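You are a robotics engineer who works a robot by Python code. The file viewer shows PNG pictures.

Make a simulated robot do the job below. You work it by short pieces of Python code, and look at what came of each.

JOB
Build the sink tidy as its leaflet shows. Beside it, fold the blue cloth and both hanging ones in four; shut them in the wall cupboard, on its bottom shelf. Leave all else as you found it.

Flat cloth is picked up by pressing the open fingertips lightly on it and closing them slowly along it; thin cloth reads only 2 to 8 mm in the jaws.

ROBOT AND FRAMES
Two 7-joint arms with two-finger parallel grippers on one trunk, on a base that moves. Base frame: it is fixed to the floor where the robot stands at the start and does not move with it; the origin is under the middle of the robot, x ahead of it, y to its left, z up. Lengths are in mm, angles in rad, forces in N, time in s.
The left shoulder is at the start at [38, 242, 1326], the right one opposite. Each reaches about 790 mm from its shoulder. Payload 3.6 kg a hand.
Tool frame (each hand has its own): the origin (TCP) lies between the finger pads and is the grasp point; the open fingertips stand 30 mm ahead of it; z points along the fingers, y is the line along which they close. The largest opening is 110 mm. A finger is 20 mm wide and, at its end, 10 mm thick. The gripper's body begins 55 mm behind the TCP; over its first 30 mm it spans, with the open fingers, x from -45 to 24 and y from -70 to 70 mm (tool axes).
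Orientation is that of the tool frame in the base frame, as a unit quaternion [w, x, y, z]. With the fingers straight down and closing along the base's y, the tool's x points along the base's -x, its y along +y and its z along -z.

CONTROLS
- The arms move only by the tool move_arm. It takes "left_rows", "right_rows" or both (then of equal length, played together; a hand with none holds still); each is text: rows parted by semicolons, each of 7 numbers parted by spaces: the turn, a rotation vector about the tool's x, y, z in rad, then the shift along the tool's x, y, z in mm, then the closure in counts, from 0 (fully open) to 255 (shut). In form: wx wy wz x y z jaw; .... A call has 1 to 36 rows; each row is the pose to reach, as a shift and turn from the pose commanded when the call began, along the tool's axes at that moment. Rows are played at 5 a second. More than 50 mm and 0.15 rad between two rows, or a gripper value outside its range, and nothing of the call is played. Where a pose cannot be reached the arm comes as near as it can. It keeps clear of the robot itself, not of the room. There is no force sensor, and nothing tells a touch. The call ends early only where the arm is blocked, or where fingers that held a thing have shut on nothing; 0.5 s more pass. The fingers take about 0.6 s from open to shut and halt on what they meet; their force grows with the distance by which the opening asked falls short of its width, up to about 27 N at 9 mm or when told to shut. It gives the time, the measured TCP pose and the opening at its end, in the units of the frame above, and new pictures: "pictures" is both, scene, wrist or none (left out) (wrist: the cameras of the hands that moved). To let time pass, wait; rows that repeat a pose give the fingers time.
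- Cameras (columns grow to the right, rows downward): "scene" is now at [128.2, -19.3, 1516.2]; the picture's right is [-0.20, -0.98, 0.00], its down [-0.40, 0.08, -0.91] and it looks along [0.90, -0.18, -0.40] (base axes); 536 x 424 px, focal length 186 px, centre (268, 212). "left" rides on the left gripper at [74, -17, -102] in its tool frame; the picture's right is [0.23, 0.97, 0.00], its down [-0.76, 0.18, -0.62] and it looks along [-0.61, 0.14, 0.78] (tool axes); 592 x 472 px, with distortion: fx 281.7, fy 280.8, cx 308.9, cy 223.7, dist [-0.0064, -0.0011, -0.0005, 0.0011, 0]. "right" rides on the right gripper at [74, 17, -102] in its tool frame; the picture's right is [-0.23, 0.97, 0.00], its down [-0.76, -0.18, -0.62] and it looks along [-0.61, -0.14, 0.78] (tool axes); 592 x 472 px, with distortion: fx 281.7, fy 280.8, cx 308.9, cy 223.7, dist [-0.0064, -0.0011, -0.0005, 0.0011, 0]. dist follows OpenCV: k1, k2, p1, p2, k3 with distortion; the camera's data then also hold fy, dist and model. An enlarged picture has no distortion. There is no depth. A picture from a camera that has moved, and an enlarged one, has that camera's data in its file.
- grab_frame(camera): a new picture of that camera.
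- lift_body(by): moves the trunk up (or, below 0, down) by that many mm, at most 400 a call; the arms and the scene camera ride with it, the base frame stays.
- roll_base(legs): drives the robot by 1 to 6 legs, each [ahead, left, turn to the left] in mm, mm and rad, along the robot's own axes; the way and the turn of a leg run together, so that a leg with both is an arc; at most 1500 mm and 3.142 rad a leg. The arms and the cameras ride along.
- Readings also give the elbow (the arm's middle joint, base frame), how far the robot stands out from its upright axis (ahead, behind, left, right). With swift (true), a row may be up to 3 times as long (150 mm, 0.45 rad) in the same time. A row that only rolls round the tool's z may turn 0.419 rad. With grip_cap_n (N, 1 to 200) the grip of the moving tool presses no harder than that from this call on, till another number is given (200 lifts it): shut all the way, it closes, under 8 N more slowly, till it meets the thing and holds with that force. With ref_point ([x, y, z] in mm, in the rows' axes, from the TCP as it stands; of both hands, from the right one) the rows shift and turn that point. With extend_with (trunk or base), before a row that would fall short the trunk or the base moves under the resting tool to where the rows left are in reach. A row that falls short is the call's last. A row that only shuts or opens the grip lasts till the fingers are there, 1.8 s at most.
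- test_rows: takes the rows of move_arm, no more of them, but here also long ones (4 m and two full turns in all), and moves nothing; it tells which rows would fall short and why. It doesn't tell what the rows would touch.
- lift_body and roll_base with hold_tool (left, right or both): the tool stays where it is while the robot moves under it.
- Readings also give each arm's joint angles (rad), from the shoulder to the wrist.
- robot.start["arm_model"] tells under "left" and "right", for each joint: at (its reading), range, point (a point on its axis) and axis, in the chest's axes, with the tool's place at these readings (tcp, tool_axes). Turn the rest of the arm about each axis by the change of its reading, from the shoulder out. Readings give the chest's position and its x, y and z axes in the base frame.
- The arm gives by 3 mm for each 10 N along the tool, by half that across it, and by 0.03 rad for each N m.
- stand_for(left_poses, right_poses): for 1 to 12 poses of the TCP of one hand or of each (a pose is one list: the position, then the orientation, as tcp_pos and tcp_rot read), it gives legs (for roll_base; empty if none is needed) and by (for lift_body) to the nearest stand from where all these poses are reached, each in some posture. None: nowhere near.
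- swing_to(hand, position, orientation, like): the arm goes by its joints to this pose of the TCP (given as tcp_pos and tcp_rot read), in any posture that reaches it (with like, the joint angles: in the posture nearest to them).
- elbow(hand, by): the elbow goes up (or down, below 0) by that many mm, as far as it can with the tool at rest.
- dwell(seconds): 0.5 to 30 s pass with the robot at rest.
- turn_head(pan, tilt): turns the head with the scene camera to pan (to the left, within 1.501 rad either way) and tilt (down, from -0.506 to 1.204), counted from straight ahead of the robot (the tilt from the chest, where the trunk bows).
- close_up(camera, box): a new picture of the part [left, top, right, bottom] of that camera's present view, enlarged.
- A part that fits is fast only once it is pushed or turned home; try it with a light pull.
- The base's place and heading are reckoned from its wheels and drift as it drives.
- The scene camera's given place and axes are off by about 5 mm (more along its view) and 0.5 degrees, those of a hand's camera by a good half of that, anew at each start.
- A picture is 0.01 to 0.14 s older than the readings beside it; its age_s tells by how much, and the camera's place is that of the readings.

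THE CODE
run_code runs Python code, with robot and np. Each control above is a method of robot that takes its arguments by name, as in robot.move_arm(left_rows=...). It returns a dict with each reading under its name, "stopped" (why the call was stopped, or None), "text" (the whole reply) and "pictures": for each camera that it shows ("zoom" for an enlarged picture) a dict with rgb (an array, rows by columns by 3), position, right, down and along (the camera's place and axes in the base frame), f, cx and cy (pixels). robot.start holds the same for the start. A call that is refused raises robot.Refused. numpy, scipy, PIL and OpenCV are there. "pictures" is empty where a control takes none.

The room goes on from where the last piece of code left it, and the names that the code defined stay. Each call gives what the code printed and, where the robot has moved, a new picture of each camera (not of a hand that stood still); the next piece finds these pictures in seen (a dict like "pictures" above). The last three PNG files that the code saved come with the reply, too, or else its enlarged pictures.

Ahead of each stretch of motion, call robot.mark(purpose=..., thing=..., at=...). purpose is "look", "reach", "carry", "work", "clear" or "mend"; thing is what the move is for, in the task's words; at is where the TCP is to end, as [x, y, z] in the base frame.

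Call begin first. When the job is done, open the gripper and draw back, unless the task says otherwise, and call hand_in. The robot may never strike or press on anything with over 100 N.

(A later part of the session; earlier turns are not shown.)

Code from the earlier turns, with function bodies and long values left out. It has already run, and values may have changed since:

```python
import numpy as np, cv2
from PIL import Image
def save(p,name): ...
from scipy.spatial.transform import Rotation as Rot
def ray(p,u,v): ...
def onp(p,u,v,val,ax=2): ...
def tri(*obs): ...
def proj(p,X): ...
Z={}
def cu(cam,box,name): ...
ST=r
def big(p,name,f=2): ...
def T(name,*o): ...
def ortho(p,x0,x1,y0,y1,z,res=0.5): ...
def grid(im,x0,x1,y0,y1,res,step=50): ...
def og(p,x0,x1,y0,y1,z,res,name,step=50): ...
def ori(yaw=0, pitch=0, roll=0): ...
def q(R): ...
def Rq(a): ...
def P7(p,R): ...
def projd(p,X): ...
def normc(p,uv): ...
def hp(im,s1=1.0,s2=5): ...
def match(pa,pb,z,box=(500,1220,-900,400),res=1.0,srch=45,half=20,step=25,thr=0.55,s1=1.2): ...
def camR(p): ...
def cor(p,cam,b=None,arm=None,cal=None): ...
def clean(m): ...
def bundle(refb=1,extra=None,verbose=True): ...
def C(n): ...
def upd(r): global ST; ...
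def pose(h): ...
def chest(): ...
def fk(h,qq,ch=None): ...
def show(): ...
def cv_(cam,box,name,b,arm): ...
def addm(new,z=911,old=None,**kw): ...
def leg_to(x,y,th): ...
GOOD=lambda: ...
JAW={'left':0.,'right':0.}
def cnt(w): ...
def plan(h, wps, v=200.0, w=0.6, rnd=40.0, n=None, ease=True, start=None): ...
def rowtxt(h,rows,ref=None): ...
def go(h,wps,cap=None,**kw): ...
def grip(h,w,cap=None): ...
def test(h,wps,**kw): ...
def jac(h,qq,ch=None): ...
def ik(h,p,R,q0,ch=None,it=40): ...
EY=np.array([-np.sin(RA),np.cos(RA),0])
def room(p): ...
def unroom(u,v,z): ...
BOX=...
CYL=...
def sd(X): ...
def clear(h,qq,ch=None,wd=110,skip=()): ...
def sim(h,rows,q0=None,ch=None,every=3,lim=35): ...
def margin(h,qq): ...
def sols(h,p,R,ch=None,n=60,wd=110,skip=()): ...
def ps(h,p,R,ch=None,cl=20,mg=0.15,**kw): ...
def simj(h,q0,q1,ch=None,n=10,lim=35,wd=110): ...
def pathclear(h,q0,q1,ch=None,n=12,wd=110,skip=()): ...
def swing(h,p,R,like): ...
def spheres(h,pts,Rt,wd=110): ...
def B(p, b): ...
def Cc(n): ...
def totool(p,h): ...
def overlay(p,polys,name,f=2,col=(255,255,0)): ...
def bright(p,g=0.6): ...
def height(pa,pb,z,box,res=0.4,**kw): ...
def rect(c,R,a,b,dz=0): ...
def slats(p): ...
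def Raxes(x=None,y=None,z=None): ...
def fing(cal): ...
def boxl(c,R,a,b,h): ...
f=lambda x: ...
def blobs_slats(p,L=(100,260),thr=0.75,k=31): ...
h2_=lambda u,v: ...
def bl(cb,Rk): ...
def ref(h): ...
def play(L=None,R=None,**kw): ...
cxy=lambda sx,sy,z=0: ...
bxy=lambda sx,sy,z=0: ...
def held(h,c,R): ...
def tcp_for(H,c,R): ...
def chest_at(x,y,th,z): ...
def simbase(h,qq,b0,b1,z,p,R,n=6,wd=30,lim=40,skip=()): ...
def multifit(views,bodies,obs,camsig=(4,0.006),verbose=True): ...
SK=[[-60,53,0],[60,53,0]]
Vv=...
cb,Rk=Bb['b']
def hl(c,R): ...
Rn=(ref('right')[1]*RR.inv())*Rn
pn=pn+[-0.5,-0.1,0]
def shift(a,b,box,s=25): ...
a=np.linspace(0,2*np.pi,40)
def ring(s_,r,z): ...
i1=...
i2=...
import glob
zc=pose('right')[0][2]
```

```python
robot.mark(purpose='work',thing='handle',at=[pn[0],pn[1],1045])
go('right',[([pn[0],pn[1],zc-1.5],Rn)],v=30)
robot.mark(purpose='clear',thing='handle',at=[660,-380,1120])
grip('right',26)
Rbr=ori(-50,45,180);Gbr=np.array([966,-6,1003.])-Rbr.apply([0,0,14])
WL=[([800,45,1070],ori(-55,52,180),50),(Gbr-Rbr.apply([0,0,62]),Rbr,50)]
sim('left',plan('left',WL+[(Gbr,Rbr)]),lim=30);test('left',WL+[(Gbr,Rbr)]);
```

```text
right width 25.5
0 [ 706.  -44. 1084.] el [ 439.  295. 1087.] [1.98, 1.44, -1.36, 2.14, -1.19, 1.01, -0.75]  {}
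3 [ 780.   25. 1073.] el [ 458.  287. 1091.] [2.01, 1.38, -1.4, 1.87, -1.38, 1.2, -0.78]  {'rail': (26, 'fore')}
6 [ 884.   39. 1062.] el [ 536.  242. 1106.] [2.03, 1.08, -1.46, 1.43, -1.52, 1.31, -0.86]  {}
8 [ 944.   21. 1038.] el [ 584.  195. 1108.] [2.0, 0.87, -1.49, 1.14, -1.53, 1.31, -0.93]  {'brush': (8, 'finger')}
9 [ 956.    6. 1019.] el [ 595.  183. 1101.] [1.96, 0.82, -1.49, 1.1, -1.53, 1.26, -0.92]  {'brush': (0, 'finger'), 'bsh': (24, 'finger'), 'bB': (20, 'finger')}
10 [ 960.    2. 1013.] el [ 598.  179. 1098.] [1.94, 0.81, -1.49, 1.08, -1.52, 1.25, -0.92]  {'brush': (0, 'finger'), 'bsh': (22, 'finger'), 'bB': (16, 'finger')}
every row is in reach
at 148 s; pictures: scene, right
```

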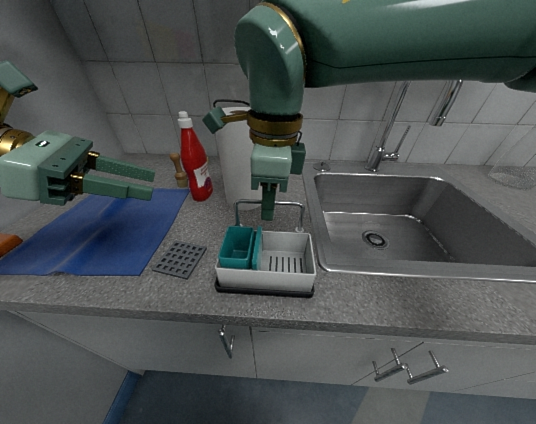

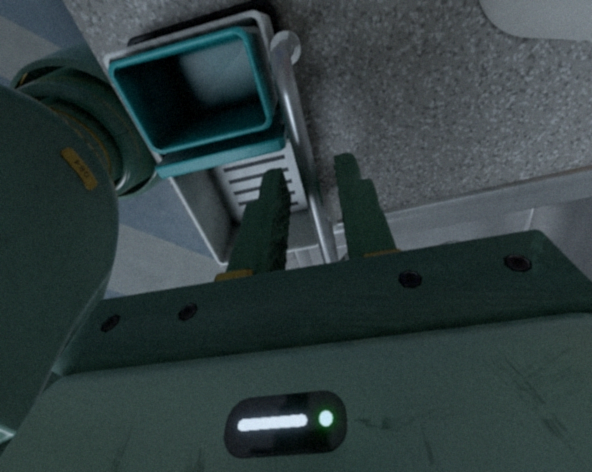

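```python
robot.mark(purpose='reach',thing='brush',at=Gbr.tolist())
L=plan('left',WL,v=190)
t,R=ref('right');Rr_=plan('right',[(t+[0,-2,50],R),([660,-400,1110],ori(60,10,180))],n=len(L),rnd=15,start=(t,R,JAW['right']))
play(L=L,R=Rr_);show()
cv_('left',[220,40,440,260],'l26a',7,'L21');cv_('scene',[160,135,215,205],'z8',7,'s10');cv_('scene',[205,195,325,300],'z9',7,'s10')
big(bright(Z['l26a']),'a');big(Z['z8'],'b');big(Z['z9'],'c')
```

```text
left [ 931.3   35.5 1056.5] z [0.453, -0.541, -0.708] y [-0.766, -0.643, 0.002] w 49.5 elbow [574.3, 204.7, 1114.0] q [2.03, 0.92, -1.48, 1.16, -1.55, 1.37, -0.94]
right [ 659.9 -399.9 1110.4] z [0.088, 0.147, -0.985] y [0.864, -0.503, 0.002] w 25.5 elbow [483.0, -665.2, 1251.9] q [2.6, 0.64, -1.79, 1.82, -1.49, 1.81, -0.55]
t 150.5 base [207.5, -236.9, -0.092] chest [304.6, -243.3, 1075.9] bow 0.268 trunk [-190.0, 573.0] out [740.0, 330.0, 540.0, 470.0] head [0.051, 0.702]
at 151 s; pictures: scene, right, left, a.png, b.png, c.png
```

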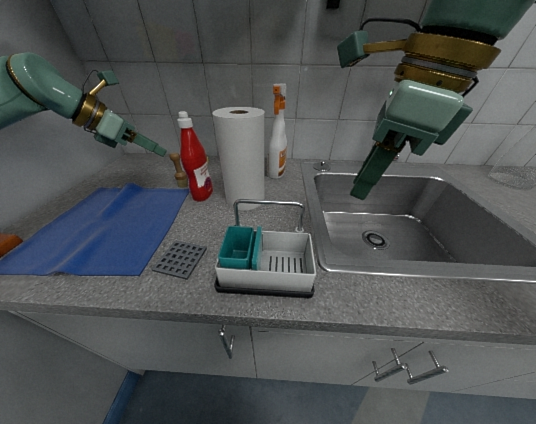

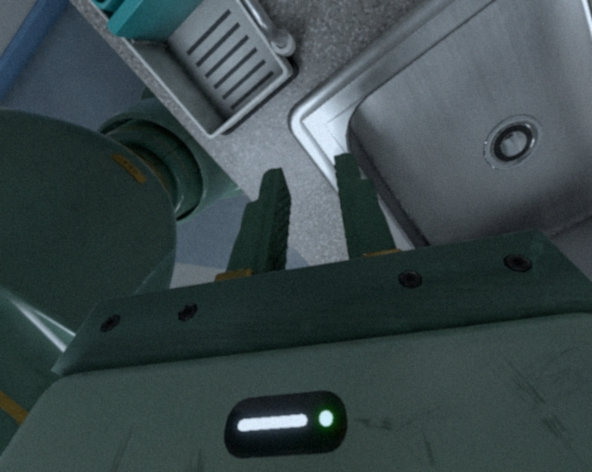

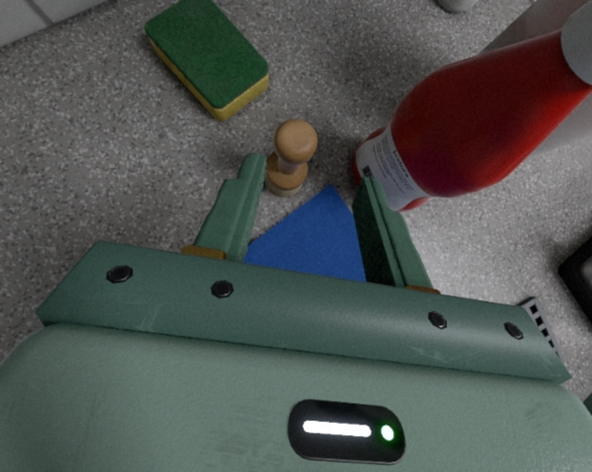

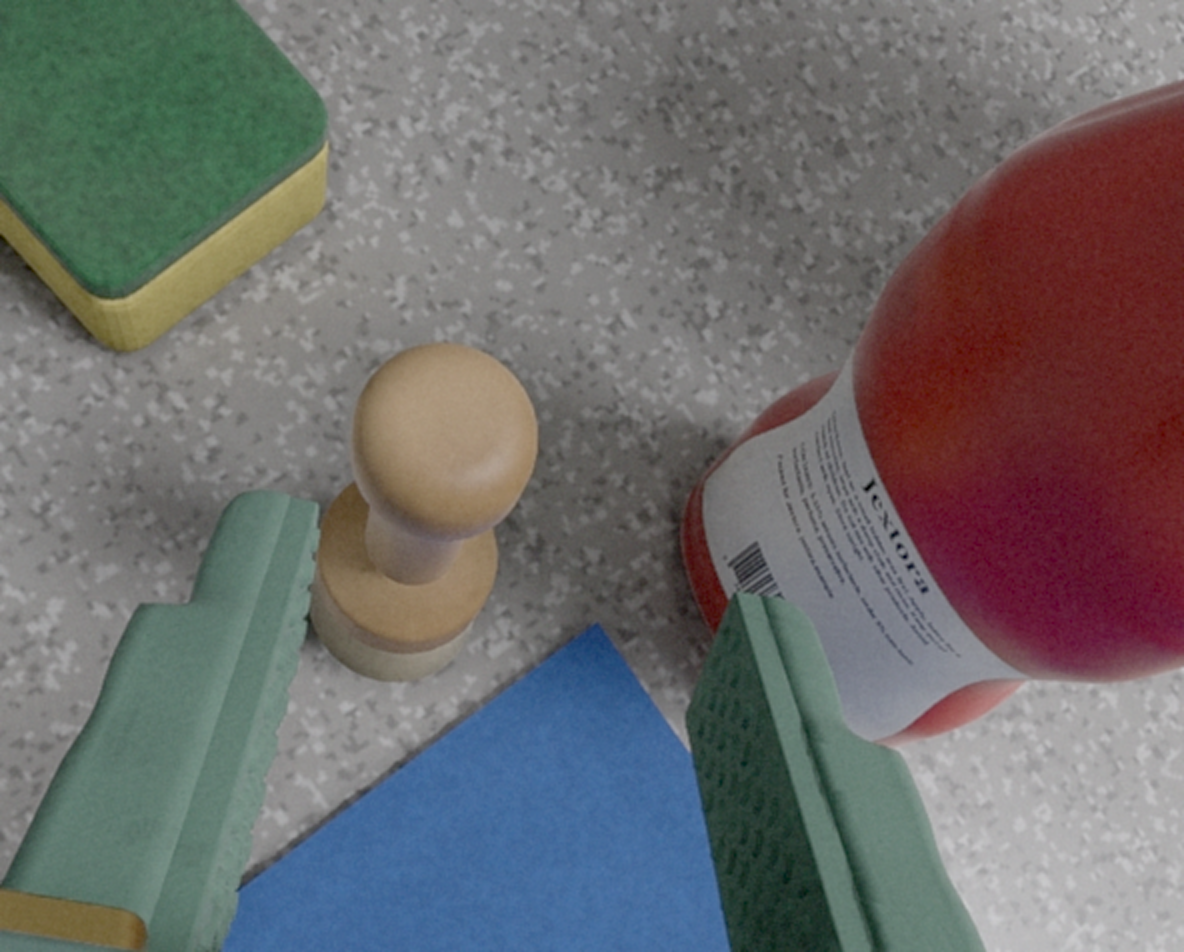

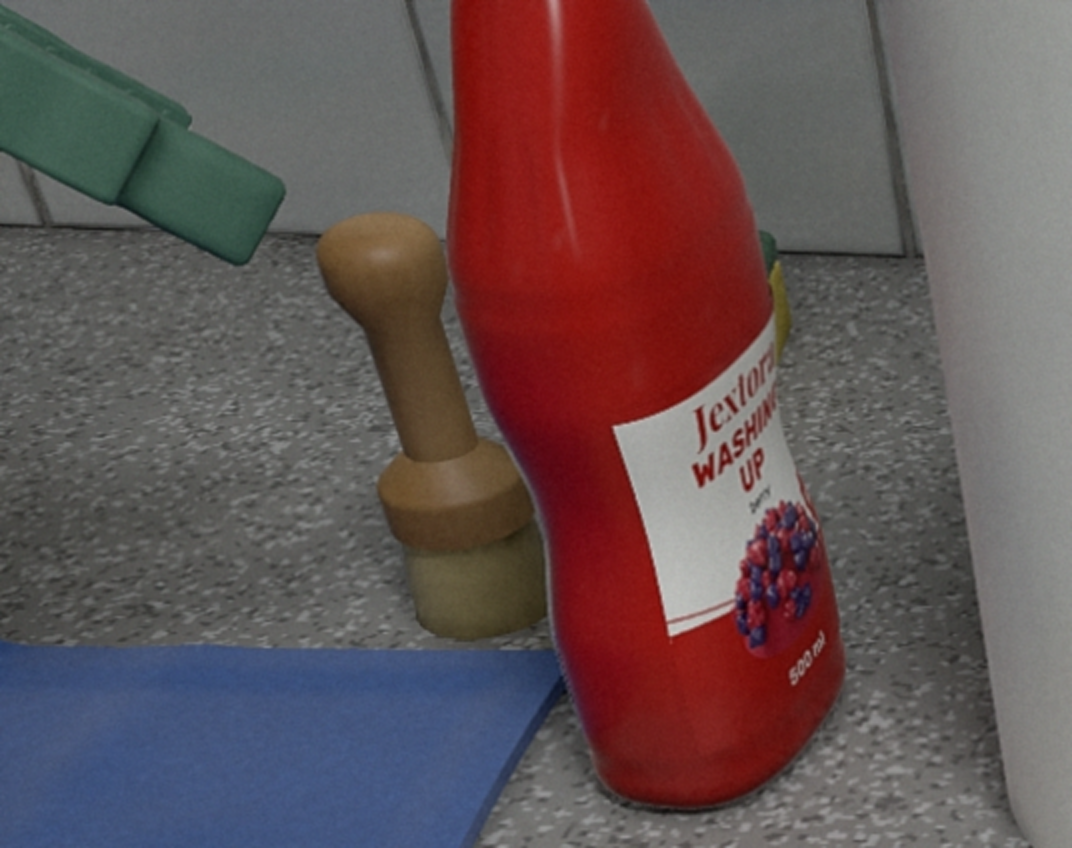

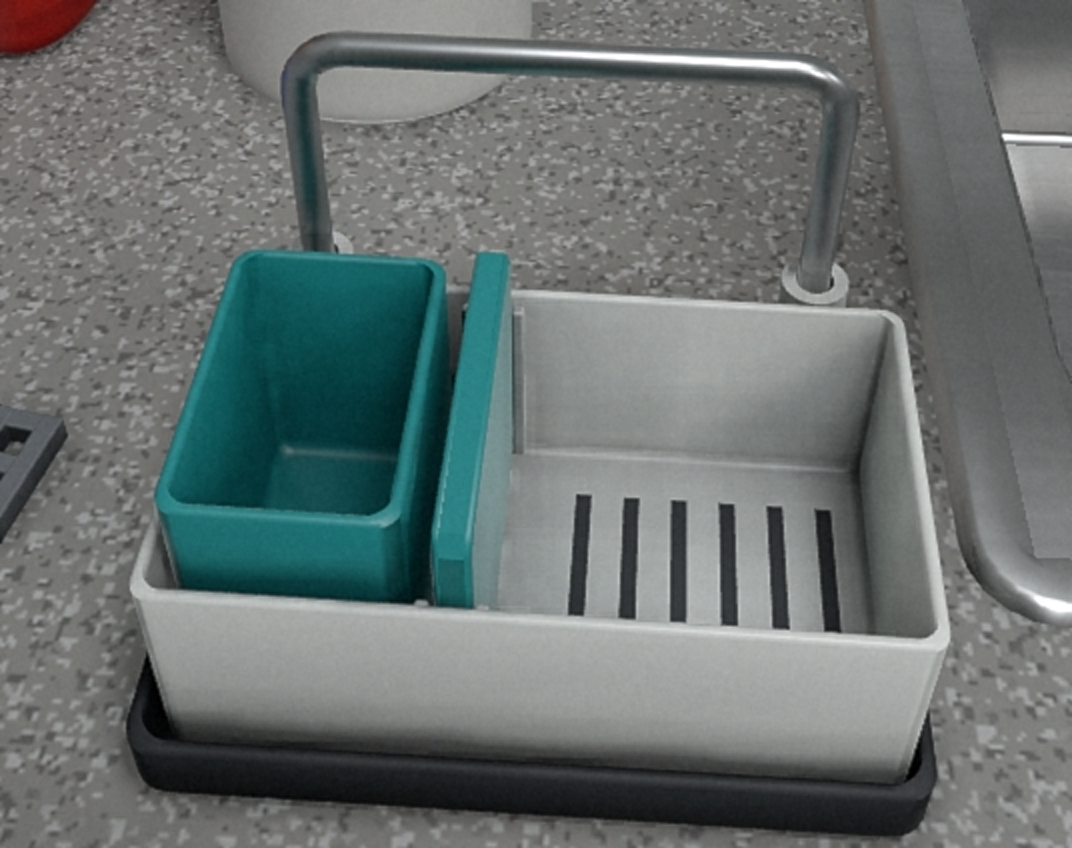

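```python
print(tri((Cc('l26a'),*h2_(446,438)),(Cc('z8'),*h2_(383,260))))
kn=onp(Cc('l26a'),*h2_(446,438),1001);print(kn,onp(Cc('l26a'),*h2_(406,555),948))
Gbr=kn-Rbr.apply([0,0,12])
go('left',[(Gbr,Rbr,44)],v=100)
grip('left',0,cap=20)
t,R=pose('left');KN=R.inv().apply(kn-t)
cupc=np.mean([onp(Cc('z9'),*h2_(*uv),986) for uv in((238,256),(440,265),(162,505),(397,522))],0);print(cupc)
Rb2=ori(-82,45,180);Gb2=np.r_[cupc[:2],987+92+10]-Rb2.apply(KN)
W=[(Gbr+[-8,10,45],Rbr),([860,55,1075],ori(-55,45,180)),([690,-40,1105],ori(-75,45,180)),(Gb2+[0,15,3],Rb2),(Gb2,Rb2)]
sim('left',plan('left',W),lim=30)
robot.mark(purpose='carry',thing='brush',at=(Gb2-[0,0,78]).tolist())
go('left',W,v=200,rnd=30);show()
cv_('left',[220,40,440,260],'l27a',7,'L22');cv_('scene',[195,170,305,290],'z10',7,'s10');cv_('right',[0,0,300,200],'r17a',7,'R13')
big(bright(Z['l27a']),'a');big(Z['z10'],'b')
```

```text
(array([ 976.1,   -2. , 1000.4]), array([0.3, 0.3]))
[ 975.7   -1.5 1001. ] [974.8   1.5 948. ]
left width 26.6
[ 651.2 -209.6  986. ]
0 [ 969.    7. 1018.] el [ 604.  171. 1099.] [1.94, 0.77, -1.47, 1.0, -1.53, 1.29, -0.98]  {'brush': (-22, 'finger')}
1 [ 963.   13. 1043.] el [ 601.  173. 1111.] [1.99, 0.78, -1.47, 1.0, -1.54, 1.34, -0.99]  {'brush': (2, 'finger')}
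3 [ 904.   38. 1066.] el [ 557.  223. 1115.] [2.05, 0.99, -1.47, 1.28, -1.54, 1.41, -0.95]  {}
6 [ 804.   24. 1085.] el [ 502.  265. 1110.] [2.1, 1.21, -1.43, 1.67, -1.5, 1.47, -0.91]  {'rail': (19, 'fore')}
9 [ 708.  -32. 1102.] el [ 479.  276. 1112.] [2.15, 1.28, -1.37, 1.99, -1.4, 1.49, -0.83]  {'rail': (17, 'fore')}
12 [ 665. -130. 1102.] el [ 526.  245. 1130.] [2.16, 1.1, -1.34, 2.14, -1.41, 1.34, -0.54]  {'rail': (14, 'upper')}
15 [ 650. -201. 1098.] el [ 569.  202. 1146.] [2.16, 0.89, -1.36, 2.16, -1.48, 1.23, -0.33]  {}
left [ 649.6 -200.5 1098.3] z [0.1, -0.699, -0.708] y [-0.99, -0.14, -0.002] w 26.6 elbow [567.9, 201.9, 1148.0] q [2.17, 0.89, -1.36, 2.16, -1.48, 1.23, -0.33]
right [ 660.3 -400.1 1109.7] z [0.086, 0.146, -0.986] y [0.864, -0.503, 0.001] w 25.5 elbow [484.0, -665.0, 1252.1] q [2.6, 0.64, -1.79, 1.82, -1.5, 1.81, -0.55]
t 157.3 base [207.5, -236.9, -0.092] chest [304.0, -243.4, 1076.9] bow 0.267 trunk [-190.0, 573.0] out [520.0, 330.0, 530.0, 470.0] head [0.051, 0.702]
at 157 s; pictures: scene, left, a.png, b.png
```

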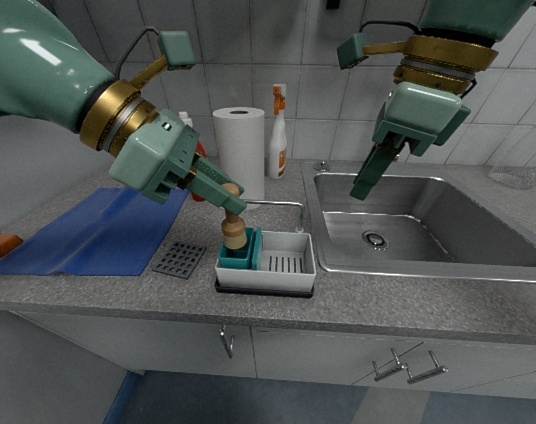

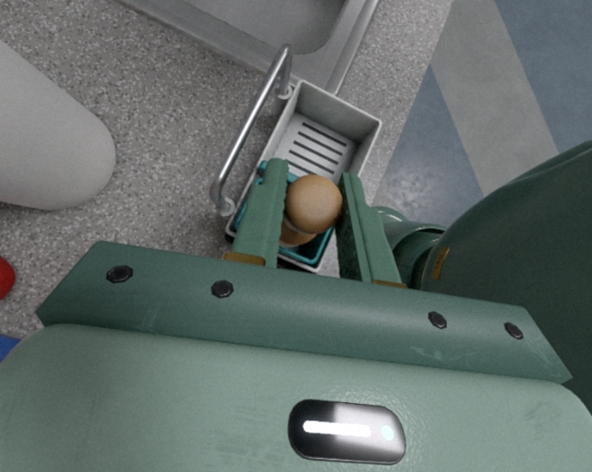

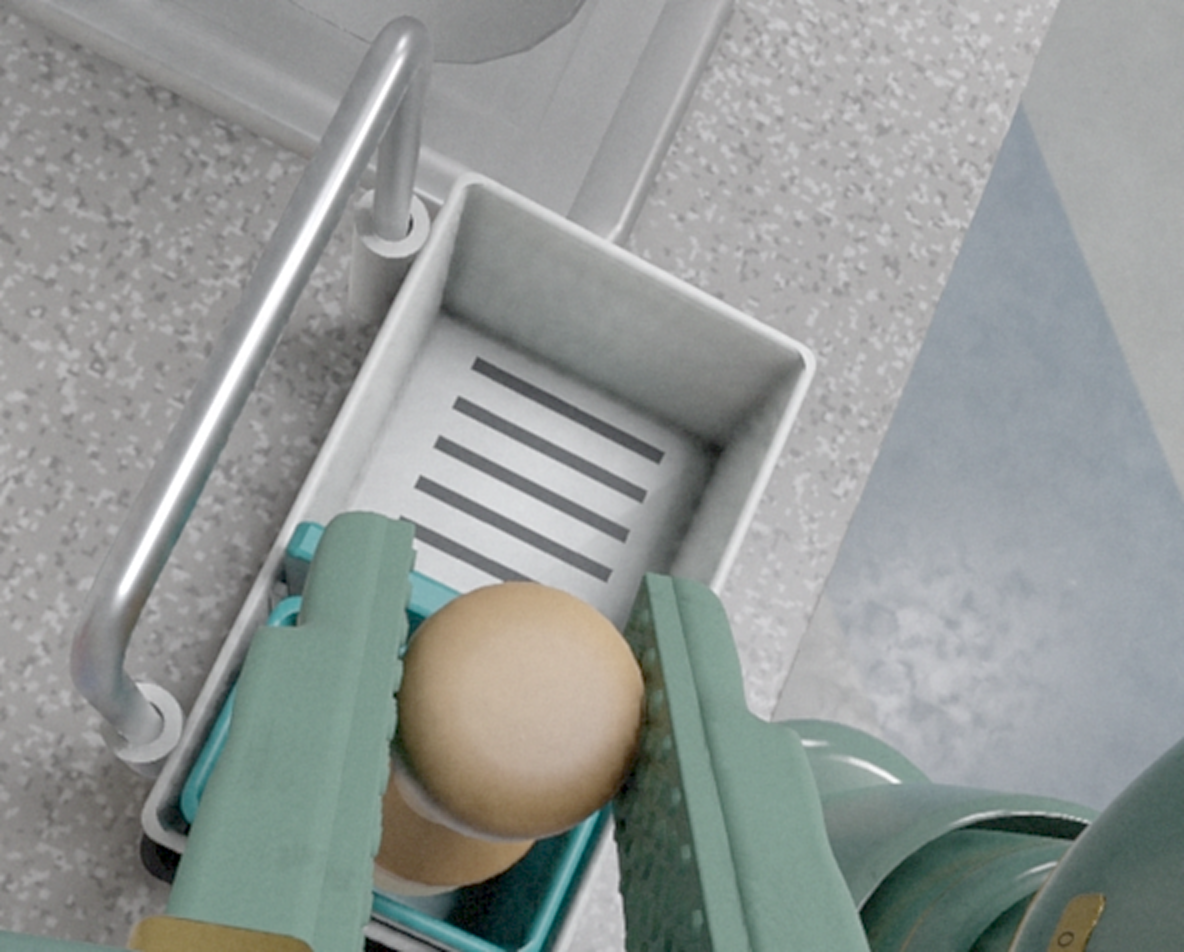

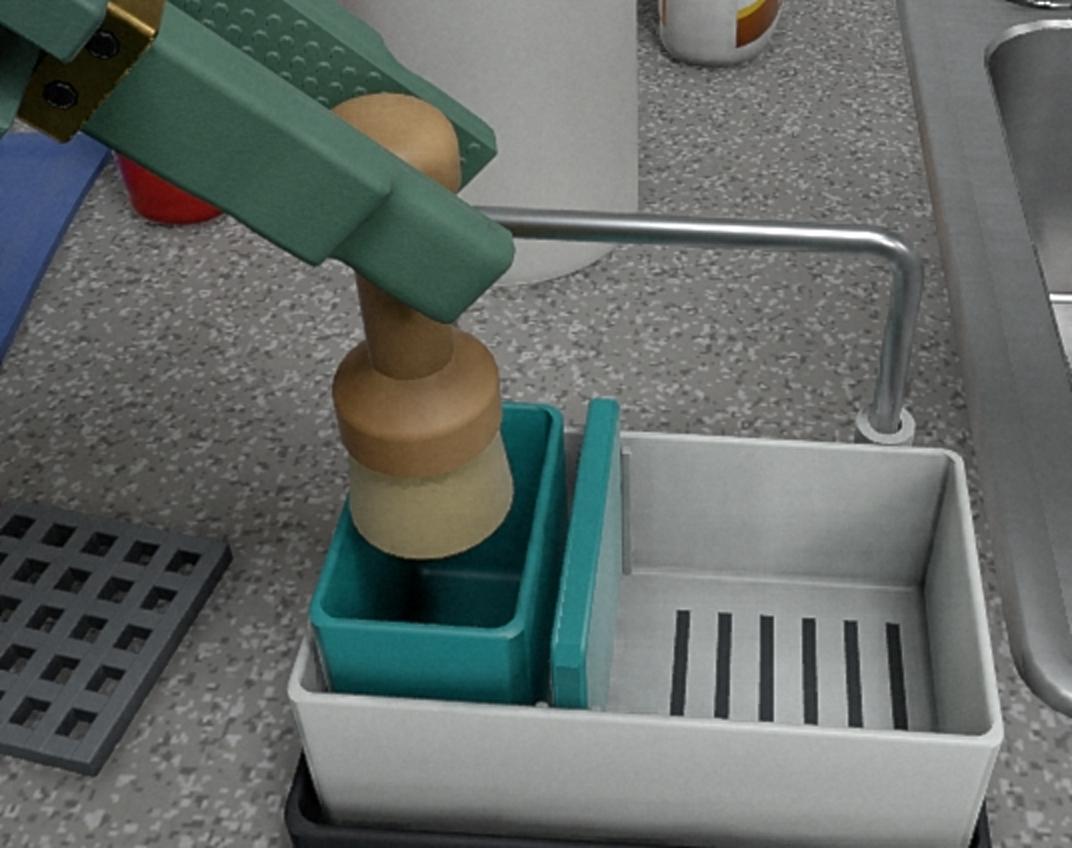

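```python
p=Cc('z10');t,R=pose('left');kn2=t+R.apply(KN);print(kn2)
print('foot',onp(p,*h2_(432,492),997),'L,R',onp(p,*h2_(350,497),997),onp(p,*h2_(513,490),997),'front',onp(p,*h2_(430,557),997))
print('cup',onp(p,*h2_(315,620),986),onp(p,*h2_(519,632),986),onp(p,*h2_(559,409),986))
pl_=Cc('l27a');print('left cam: knob',onp(pl_,*h2_(521,710),kn2[2]),'sock',onp(pl_,*h2_(393,222),972),onp(p,*h2_(885,425),972))
overlay(p,[np.c_[cupc[0]+18.5*np.cos(a),cupc[1]+18.5*np.sin(a),0*a+997],rect(cupc,Rot.from_euler('z',-6.2,degrees=True),68,43)],'a')
```

```text
[ 650.7 -209.3 1089.5]
foot [ 646.4 -207.6  997. ] L,R [ 645.5 -188.7  997. ] [ 646.3 -226.5  997. ] front [ 627.1 -208.9  997. ]
cup [ 619.3 -183.   986. ] [ 614.3 -228.4  986. ] [ 684.1 -236.3  986. ]
left cam: knob [ 649.4 -209.  1089.5] sock [ 694.7 -327.9  972. ] [ 689.  -325.2  972. ]
at 157 s; pictures: a.png
```

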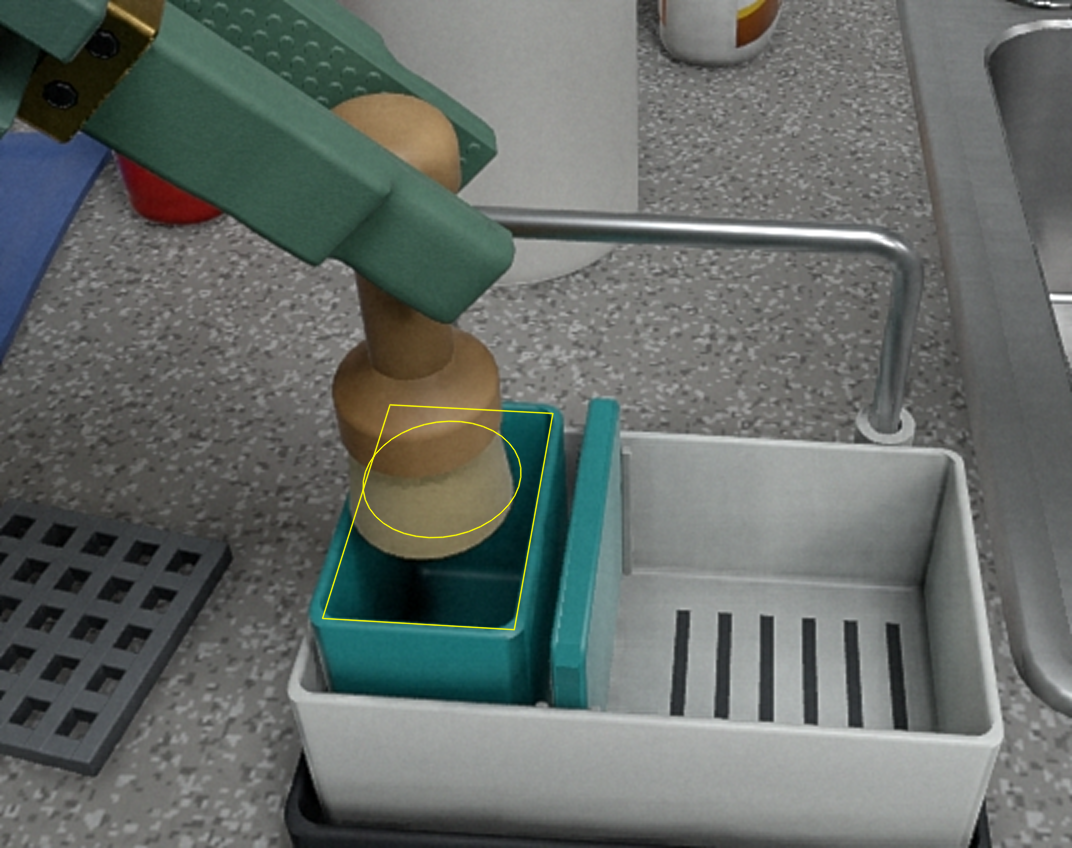

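```python
G3=Gb2+[4.3,-2,0]
go('left',[(G3-[0,0,3],Rb2),(G3-[0,0,22],Rb2)],v=40,rnd=2)
cv_('scene',[195,170,305,290],'z11',7,'s10');big(Z['z11'],'a');print(pose('left')[0],ST['left_gripper_width'])
```

```text
[ 654.4 -202.5 1076.3] 26.6
at 159 s; pictures: scene, left, a.png
```

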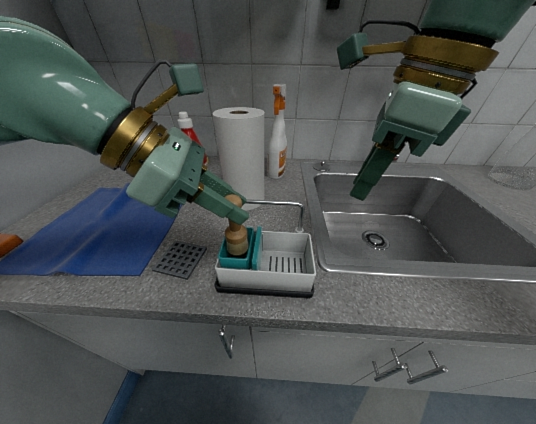

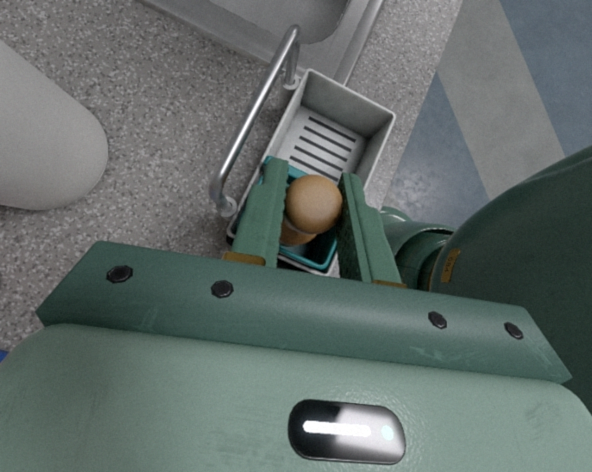

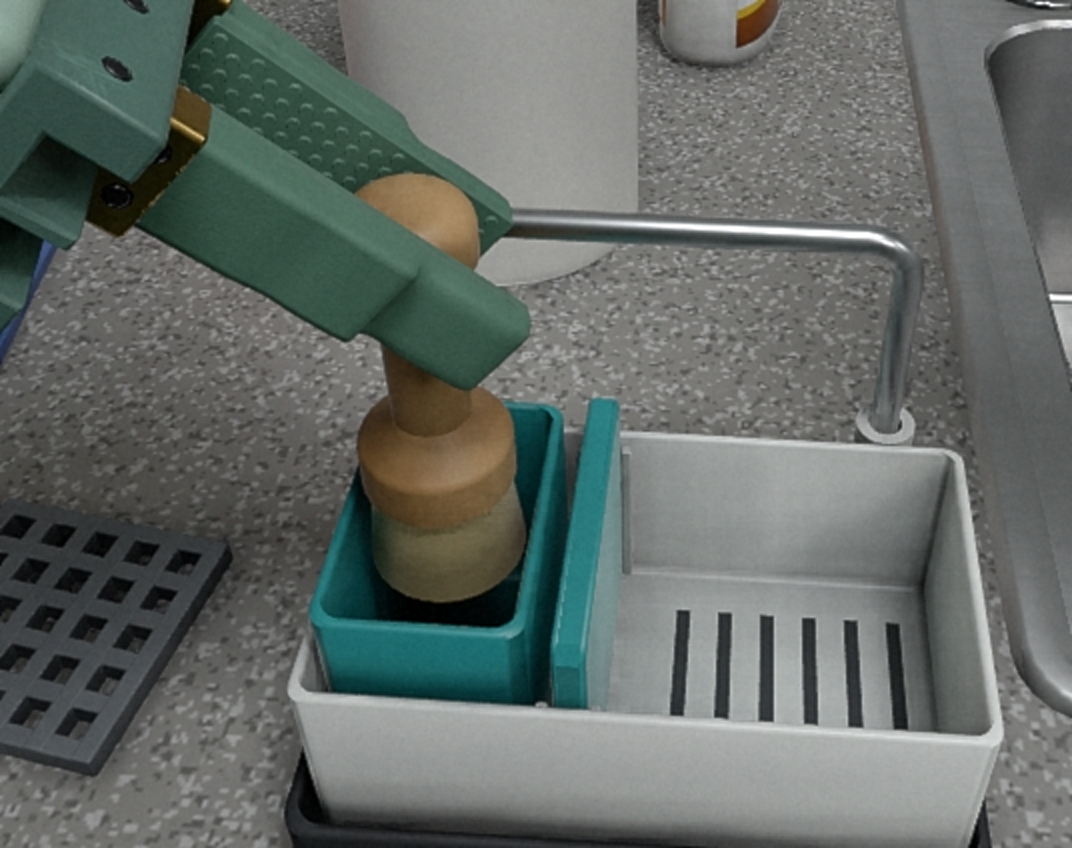

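```python
go('left',[(G3-[0,0,70],Rb2),(G3-[0,0,78.5],Rb2,None,25)],v=70,rnd=2);print(pose('left')[0],G3-[0,0,78.5])
robot.mark(purpose='clear',thing='brush',at=[690,-20,1060])
grip('left',40)
go('left',[(G3-[0,0,78]-Rb2.apply([0,0,55]),Rb2,42),([690,20,1060],ori(-70,30,180),100)],v=200,rnd=20);show()
cv_('scene',[205,195,325,300],'z12',7,'s10');big(Z['z12'],'a')
og(Cc('l21a'),600,740,-160,-20,916,0.2,'b',step=20)
p=C('t4');og(p,640,790,250,400,934,0.2,'c',step=20);
```

```text
off left [-0.1  1.1  3.4] 0.004
[ 654.3 -201.7 1022.7] [ 654.4 -202.8 1019.3]
left width 39.6
left [ 689.2   21.2 1060.4] z [0.171, -0.472, -0.865] y [-0.941, -0.338, -0.001] w 100.8 elbow [456.9, 285.9, 1108.0] q [2.18, 1.36, -1.44, 2.03, -1.63, 1.77, -0.92]
right [ 660.1 -400.  1109.9] z [0.086, 0.146, -0.986] y [0.864, -0.503, 0.001] w 25.5 elbow [482.8, -664.9, 1253.0] q [2.6, 0.64, -1.79, 1.82, -1.5, 1.8, -0.55]
t 163.8 base [207.6, -236.9, -0.092] chest [303.7, -243.0, 1077.9] bow 0.266 trunk [-190.0, 573.0] out [520.0, 330.0, 610.0, 470.0] head [0.051, 0.702]
at 164 s; pictures: scene, left, a.png, b.png, c.png
```

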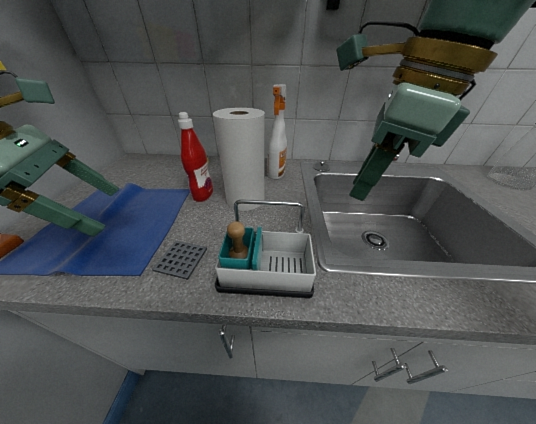

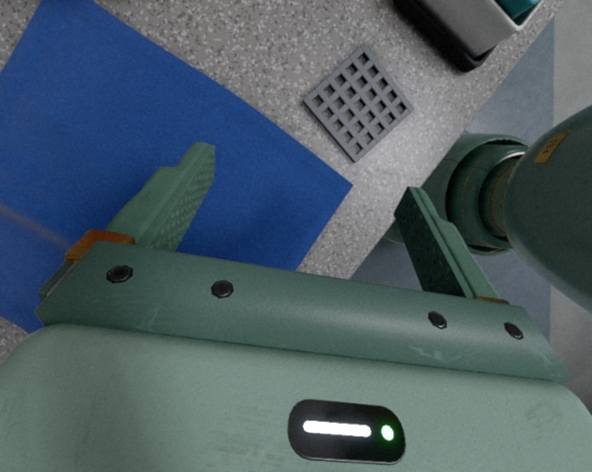

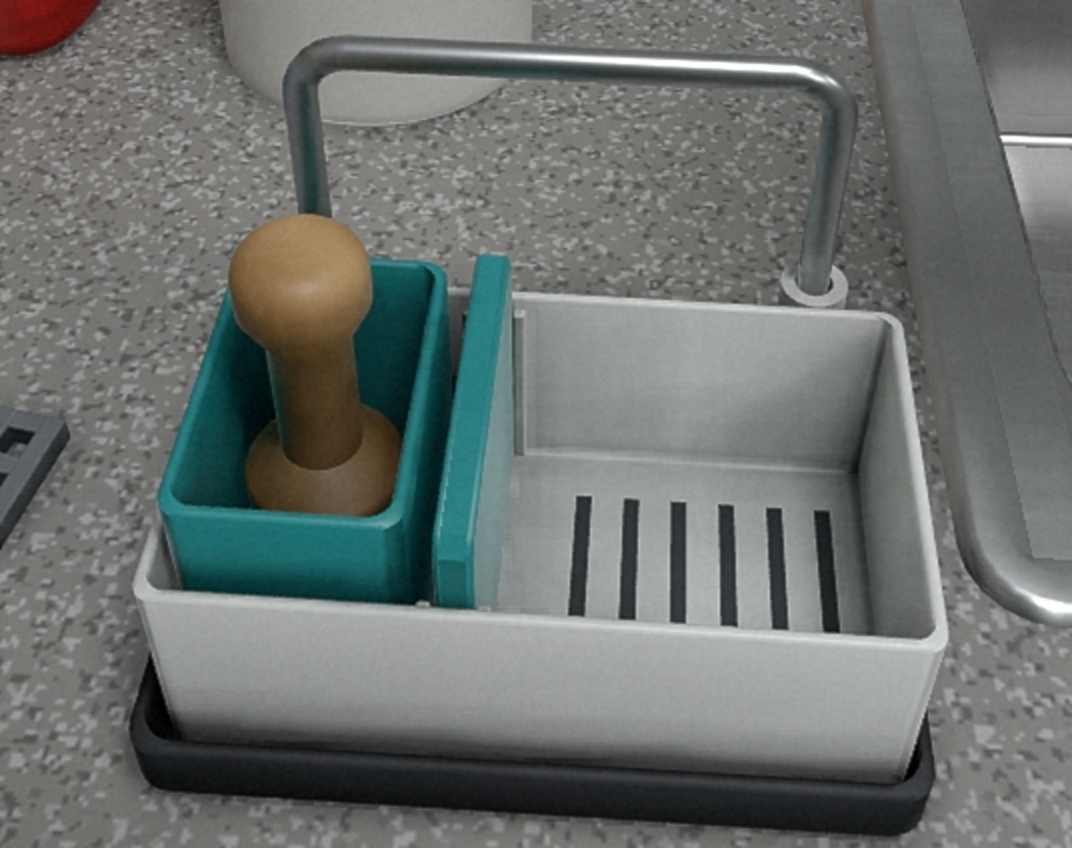

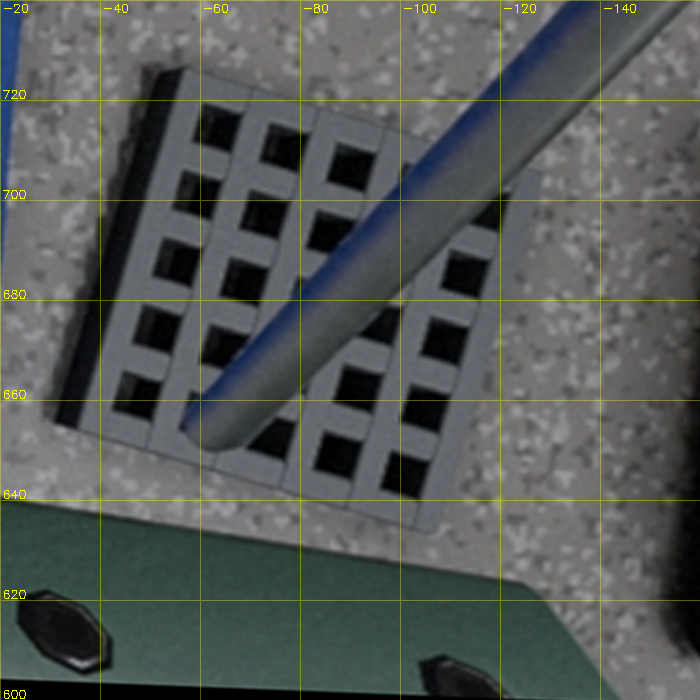

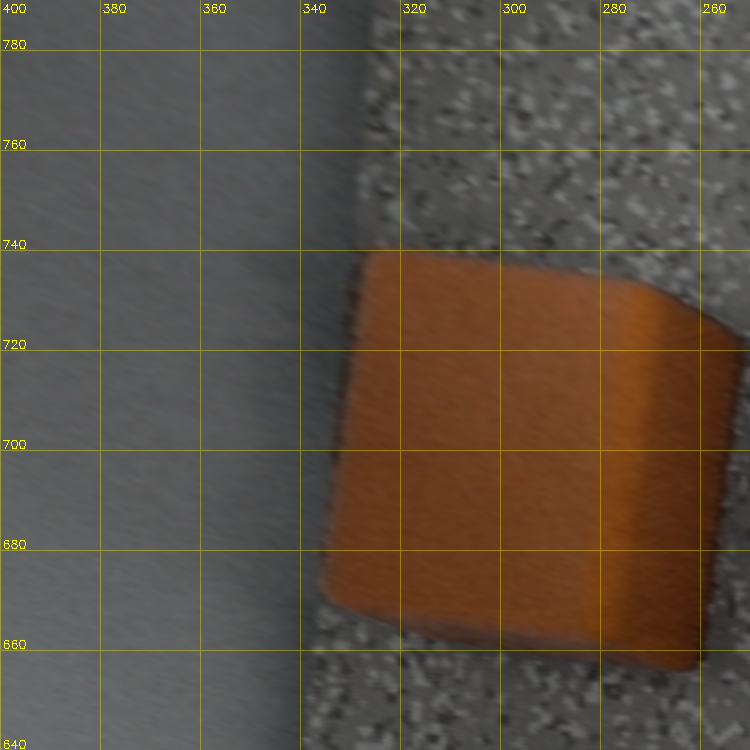

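```python
u,v,_=room([647,-260,0]);BOX['tidy']=([u-53,v-86,900],[u+62,v+86,1037]);CYL.pop('brush')
Rg=ori(-15.5,0,180);Gg=np.array([679,-84,941.])
W=[(Gg+[0,12,55],ori(-20,4,180),98),(Gg+[0,0,28],Rg,98)]
sim('left',plan('left',W+[(Gg,Rg)]),lim=25)
robot.mark(purpose='reach',thing='grid',at=Gg.tolist())
go('left',W,v=180,w=0.8,rnd=15);show()
cv_('left',[170,20,470,260],'l28a',7,'L23')
og(Cc('l28a'),610,750,-155,-15,916,0.16,'a',step=20)
height(Cc('l28a'),Cc('l21a'),909,(600,800,-180,0),res=0.6,srch=25);
```

```text
0 [ 689.   18. 1059.] el [ 460.  285. 1109.] [2.18, 1.35, -1.44, 2.04, -1.64, 1.77, -0.88]  {'rail': (16, 'fore')}
3 [ 686.  -12. 1037.] el [ 491.  269. 1121.] [2.19, 1.23, -1.47, 2.13, -1.8, 1.81, -0.43]  {'rail': (13, 'upper')}
4 [ 684.  -23. 1030.] el [ 505.  260. 1126.] [2.19, 1.18, -1.49, 2.15, -1.85, 1.84, -0.28]  {'rail': (10, 'upper')}
5 [ 683.  -34. 1022.] el [ 520.  249. 1131.] [2.19, 1.12, -1.51, 2.16, -1.9, 1.88, -0.13]  {'rail': (10, 'upper')}
6 [ 682.  -46. 1014.] el [ 535.  237. 1136.] [2.19, 1.05, -1.53, 2.15, -1.93, 1.92, 0.0]  {'rail': (13, 'upper')}
9 [679. -80. 977.] el [ 580.  193. 1137.] [2.13, 0.86, -1.59, 2.09, -1.99, 2.01, 0.37]  {'tidy': (23, 'body')}
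11 [679. -84. 941.] el [ 586.  190. 1119.] [2.04, 0.85, -1.62, 2.1, -2.03, 1.95, 0.44]  {'tidy': (18, 'body')}
Traceback (most recent call last):
  File "code99", line 7, in <module>
    go('left',W,v=180,w=0.8,rnd=15);show()
    ~~^^^^^^^^^^^^^^^^^^^^^^^^^^^^^
  File "code20", line 53, in go
    return play(**{'L' if h=='left' else 'R':rows},**e)
  File "code60", line 13, in play
    r=upd(robot.move_arm(**a,**kw))
          ~~~~~~~~~~~~~~^^^^^^^^^^
Refused: row 3 steps farther than a row can; nothing moved
at 164 s; pictures: scene
```

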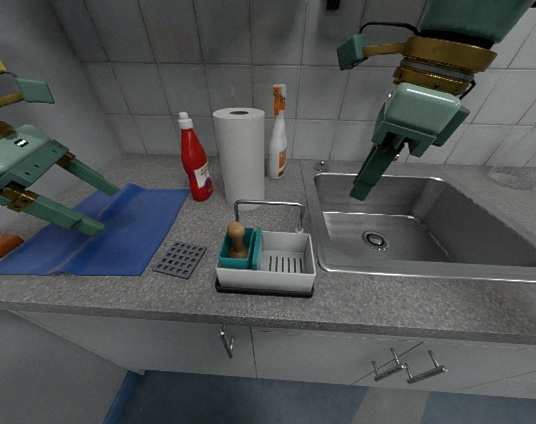

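```python
big(Z['x2'],'a');big(Z['x1'],'b');big(Z['h1'],'c')
```

```text
at 164 s; pictures: a.png, b.png, c.png
```

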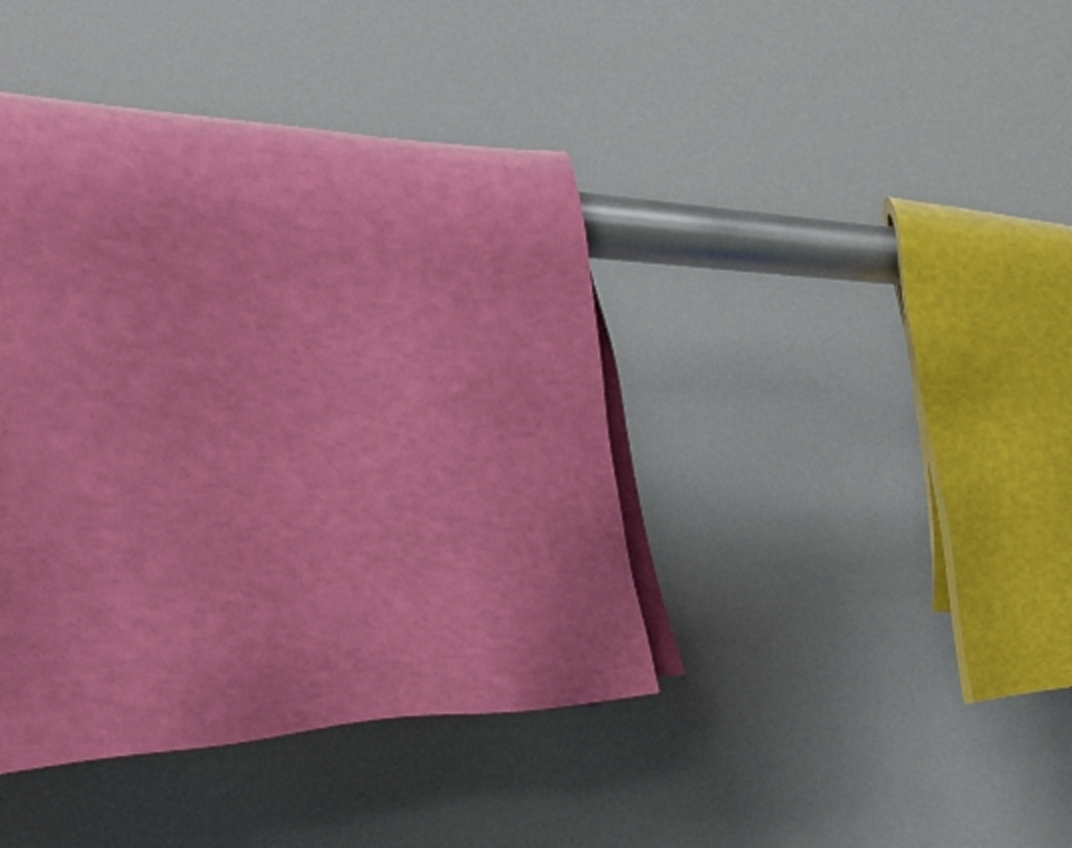

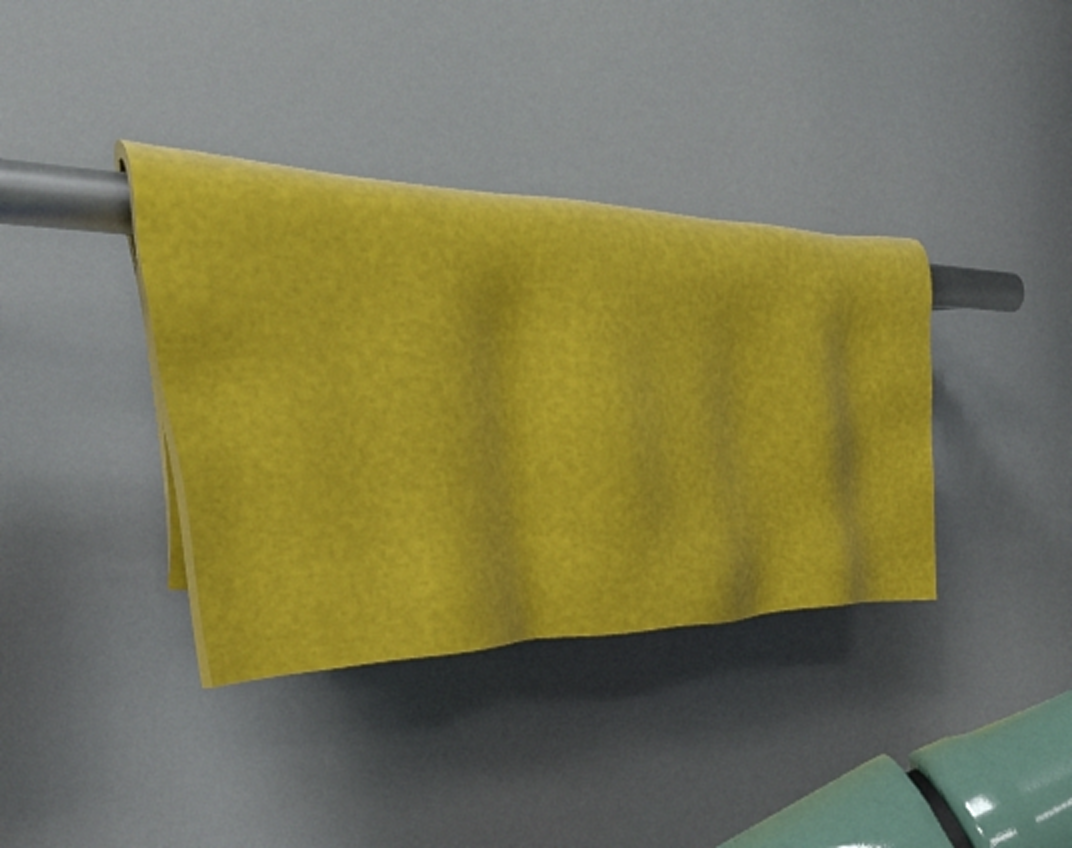

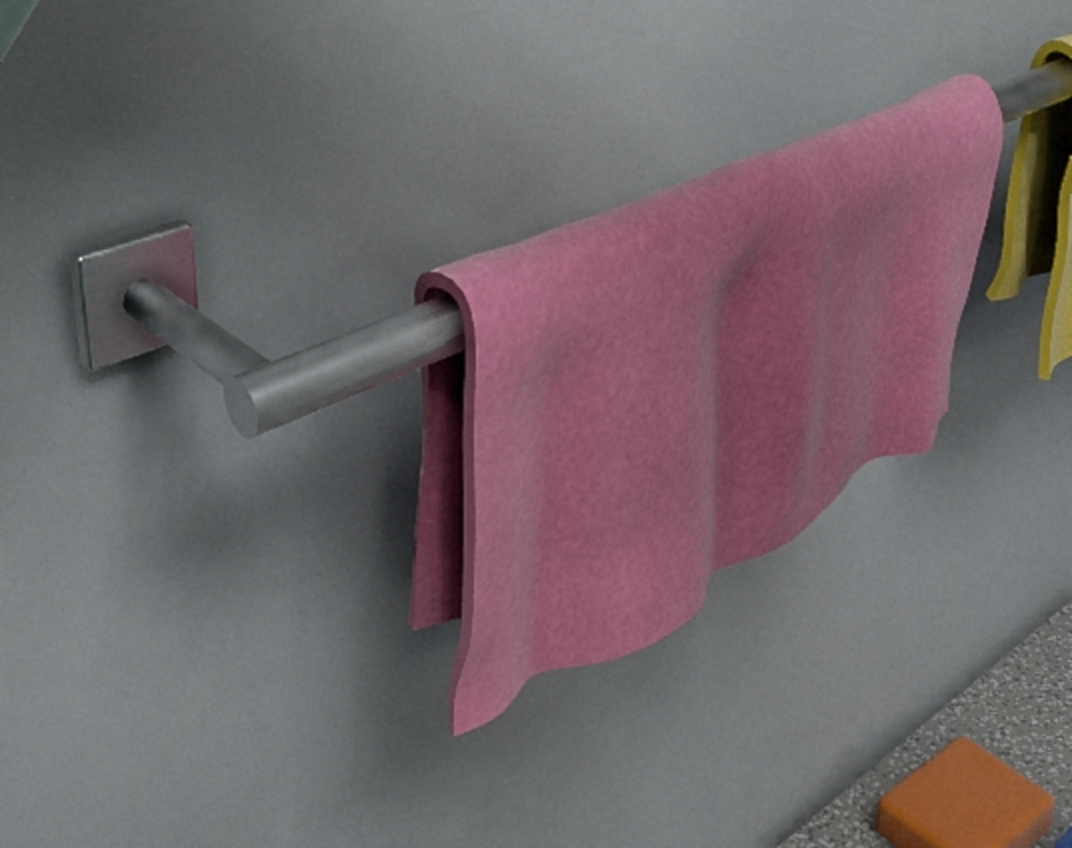

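```python
x1,x2,h1,h2=Cc('x1'),Cc('x2'),C('h1'),C('h2')
def Tr(n,*o):
    X,e=tri(*o);print(n,room(X),e);return X
Tr('pink far front corner',(x2,*h2_(658,693)),(h1,*h2_(947,412)))
Tr('pink far top',(x2,*h2_(566,153)),(h1,*h2_(975,76)))
Tr('yellow near front',(x1,*h2_(208,687)),(h2,197,380),(C('t5'),*h2_(126,744)))
Tr('yellow near back',(x1,*h2_(170,589)),(h2,160,327))
Tr('yellow near top',(x1,*h2_(124,141)),(h2,204,155))
Tr('yellow far front',(x1,*h2_(936,599)),(C('s0'),130,52),(C('t5'),*h2_(965,509)))
Tr('rail far end',(x1,*h2_(1018,293)),(C('t5'),*h2_(1003,218)),(C('S0'),141,181))
def onv(p,u,v,vv):
    o,d=ray(p,u,v);return o+d*(vv-o@EY)/(d@EY)
for n,uv,vv in(('rail near end',(241,406),358),('pink near top',(435,272),358),('pink near front',(455,736),343),('pink near back',(414,629),373),('plate',(135,297),428)): print(n,room(onv(h1,*h2_(*uv),vv)))
robot.mark(purpose='reach',thing='grid',at=Gg.tolist())
go('left',W,v=180,w=0.7,rnd=15);show()
cv_('left',[170,20,470,260],'l28a',7,'L23')
og(Cc('l28a'),610,750,-155,-15,916,0.16,'a',step=20)
height(Cc('l28a'),Cc('l21a'),909,(600,800,-180,0),res=0.6,srch=25);
```

```text
pink far front corner [ 572.3  350.2 1208.4] [0.2 0.2]
pink far top [ 582.5  360.7 1344.6] [0.3 0.3]
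yellow near front [ 643.8  346.1 1197.4] [1.6 0.5 1.6]
yellow near back [ 644.7  377.  1223.5] [0.4 0.4]
yellow near top [ 651.6  365.6 1343.8] [0.4 0.4]
yellow far front [ 897.5  336.7 1204.7] [1.3 0.8 1.2]
rail far end [1036.   446.1 1323.8] [13.8 16.8 26.4]
rail near end [ 260.8  358.  1333.4]
pink near top [ 320.3  358.  1349.4]
pink near front [ 312.9  343.  1212.8]
pink near back [ 322.1  373.  1226.2]
plate [ 270.4  428.  1332.3]
left [678.1 -84.5 968.9] z [0.003, 0.004, -1.0] y [-0.269, -0.963, -0.004] w 97.7 elbow [583.0, 188.0, 1138.9] q [2.14, 0.84, -1.63, 2.09, -1.97, 1.98, 0.41]
right [ 660.1 -400.2 1110. ] z [0.086, 0.146, -0.986] y [0.864, -0.503, 0.001] w 25.5 elbow [483.0, -665.0, 1252.2] q [2.6, 0.64, -1.79, 1.82, -1.5, 1.81, -0.55]
t 166.2 base [207.5, -236.9, -0.092] chest [304.0, -243.5, 1076.9] bow 0.267 trunk [-190.0, 573.0] out [550.0, 330.0, 520.0, 470.0] head [0.051, 0.702]
n 1 z [906.4 906.4 906.4] miss 0.89
at 166 s; pictures: scene, left, a.png
```

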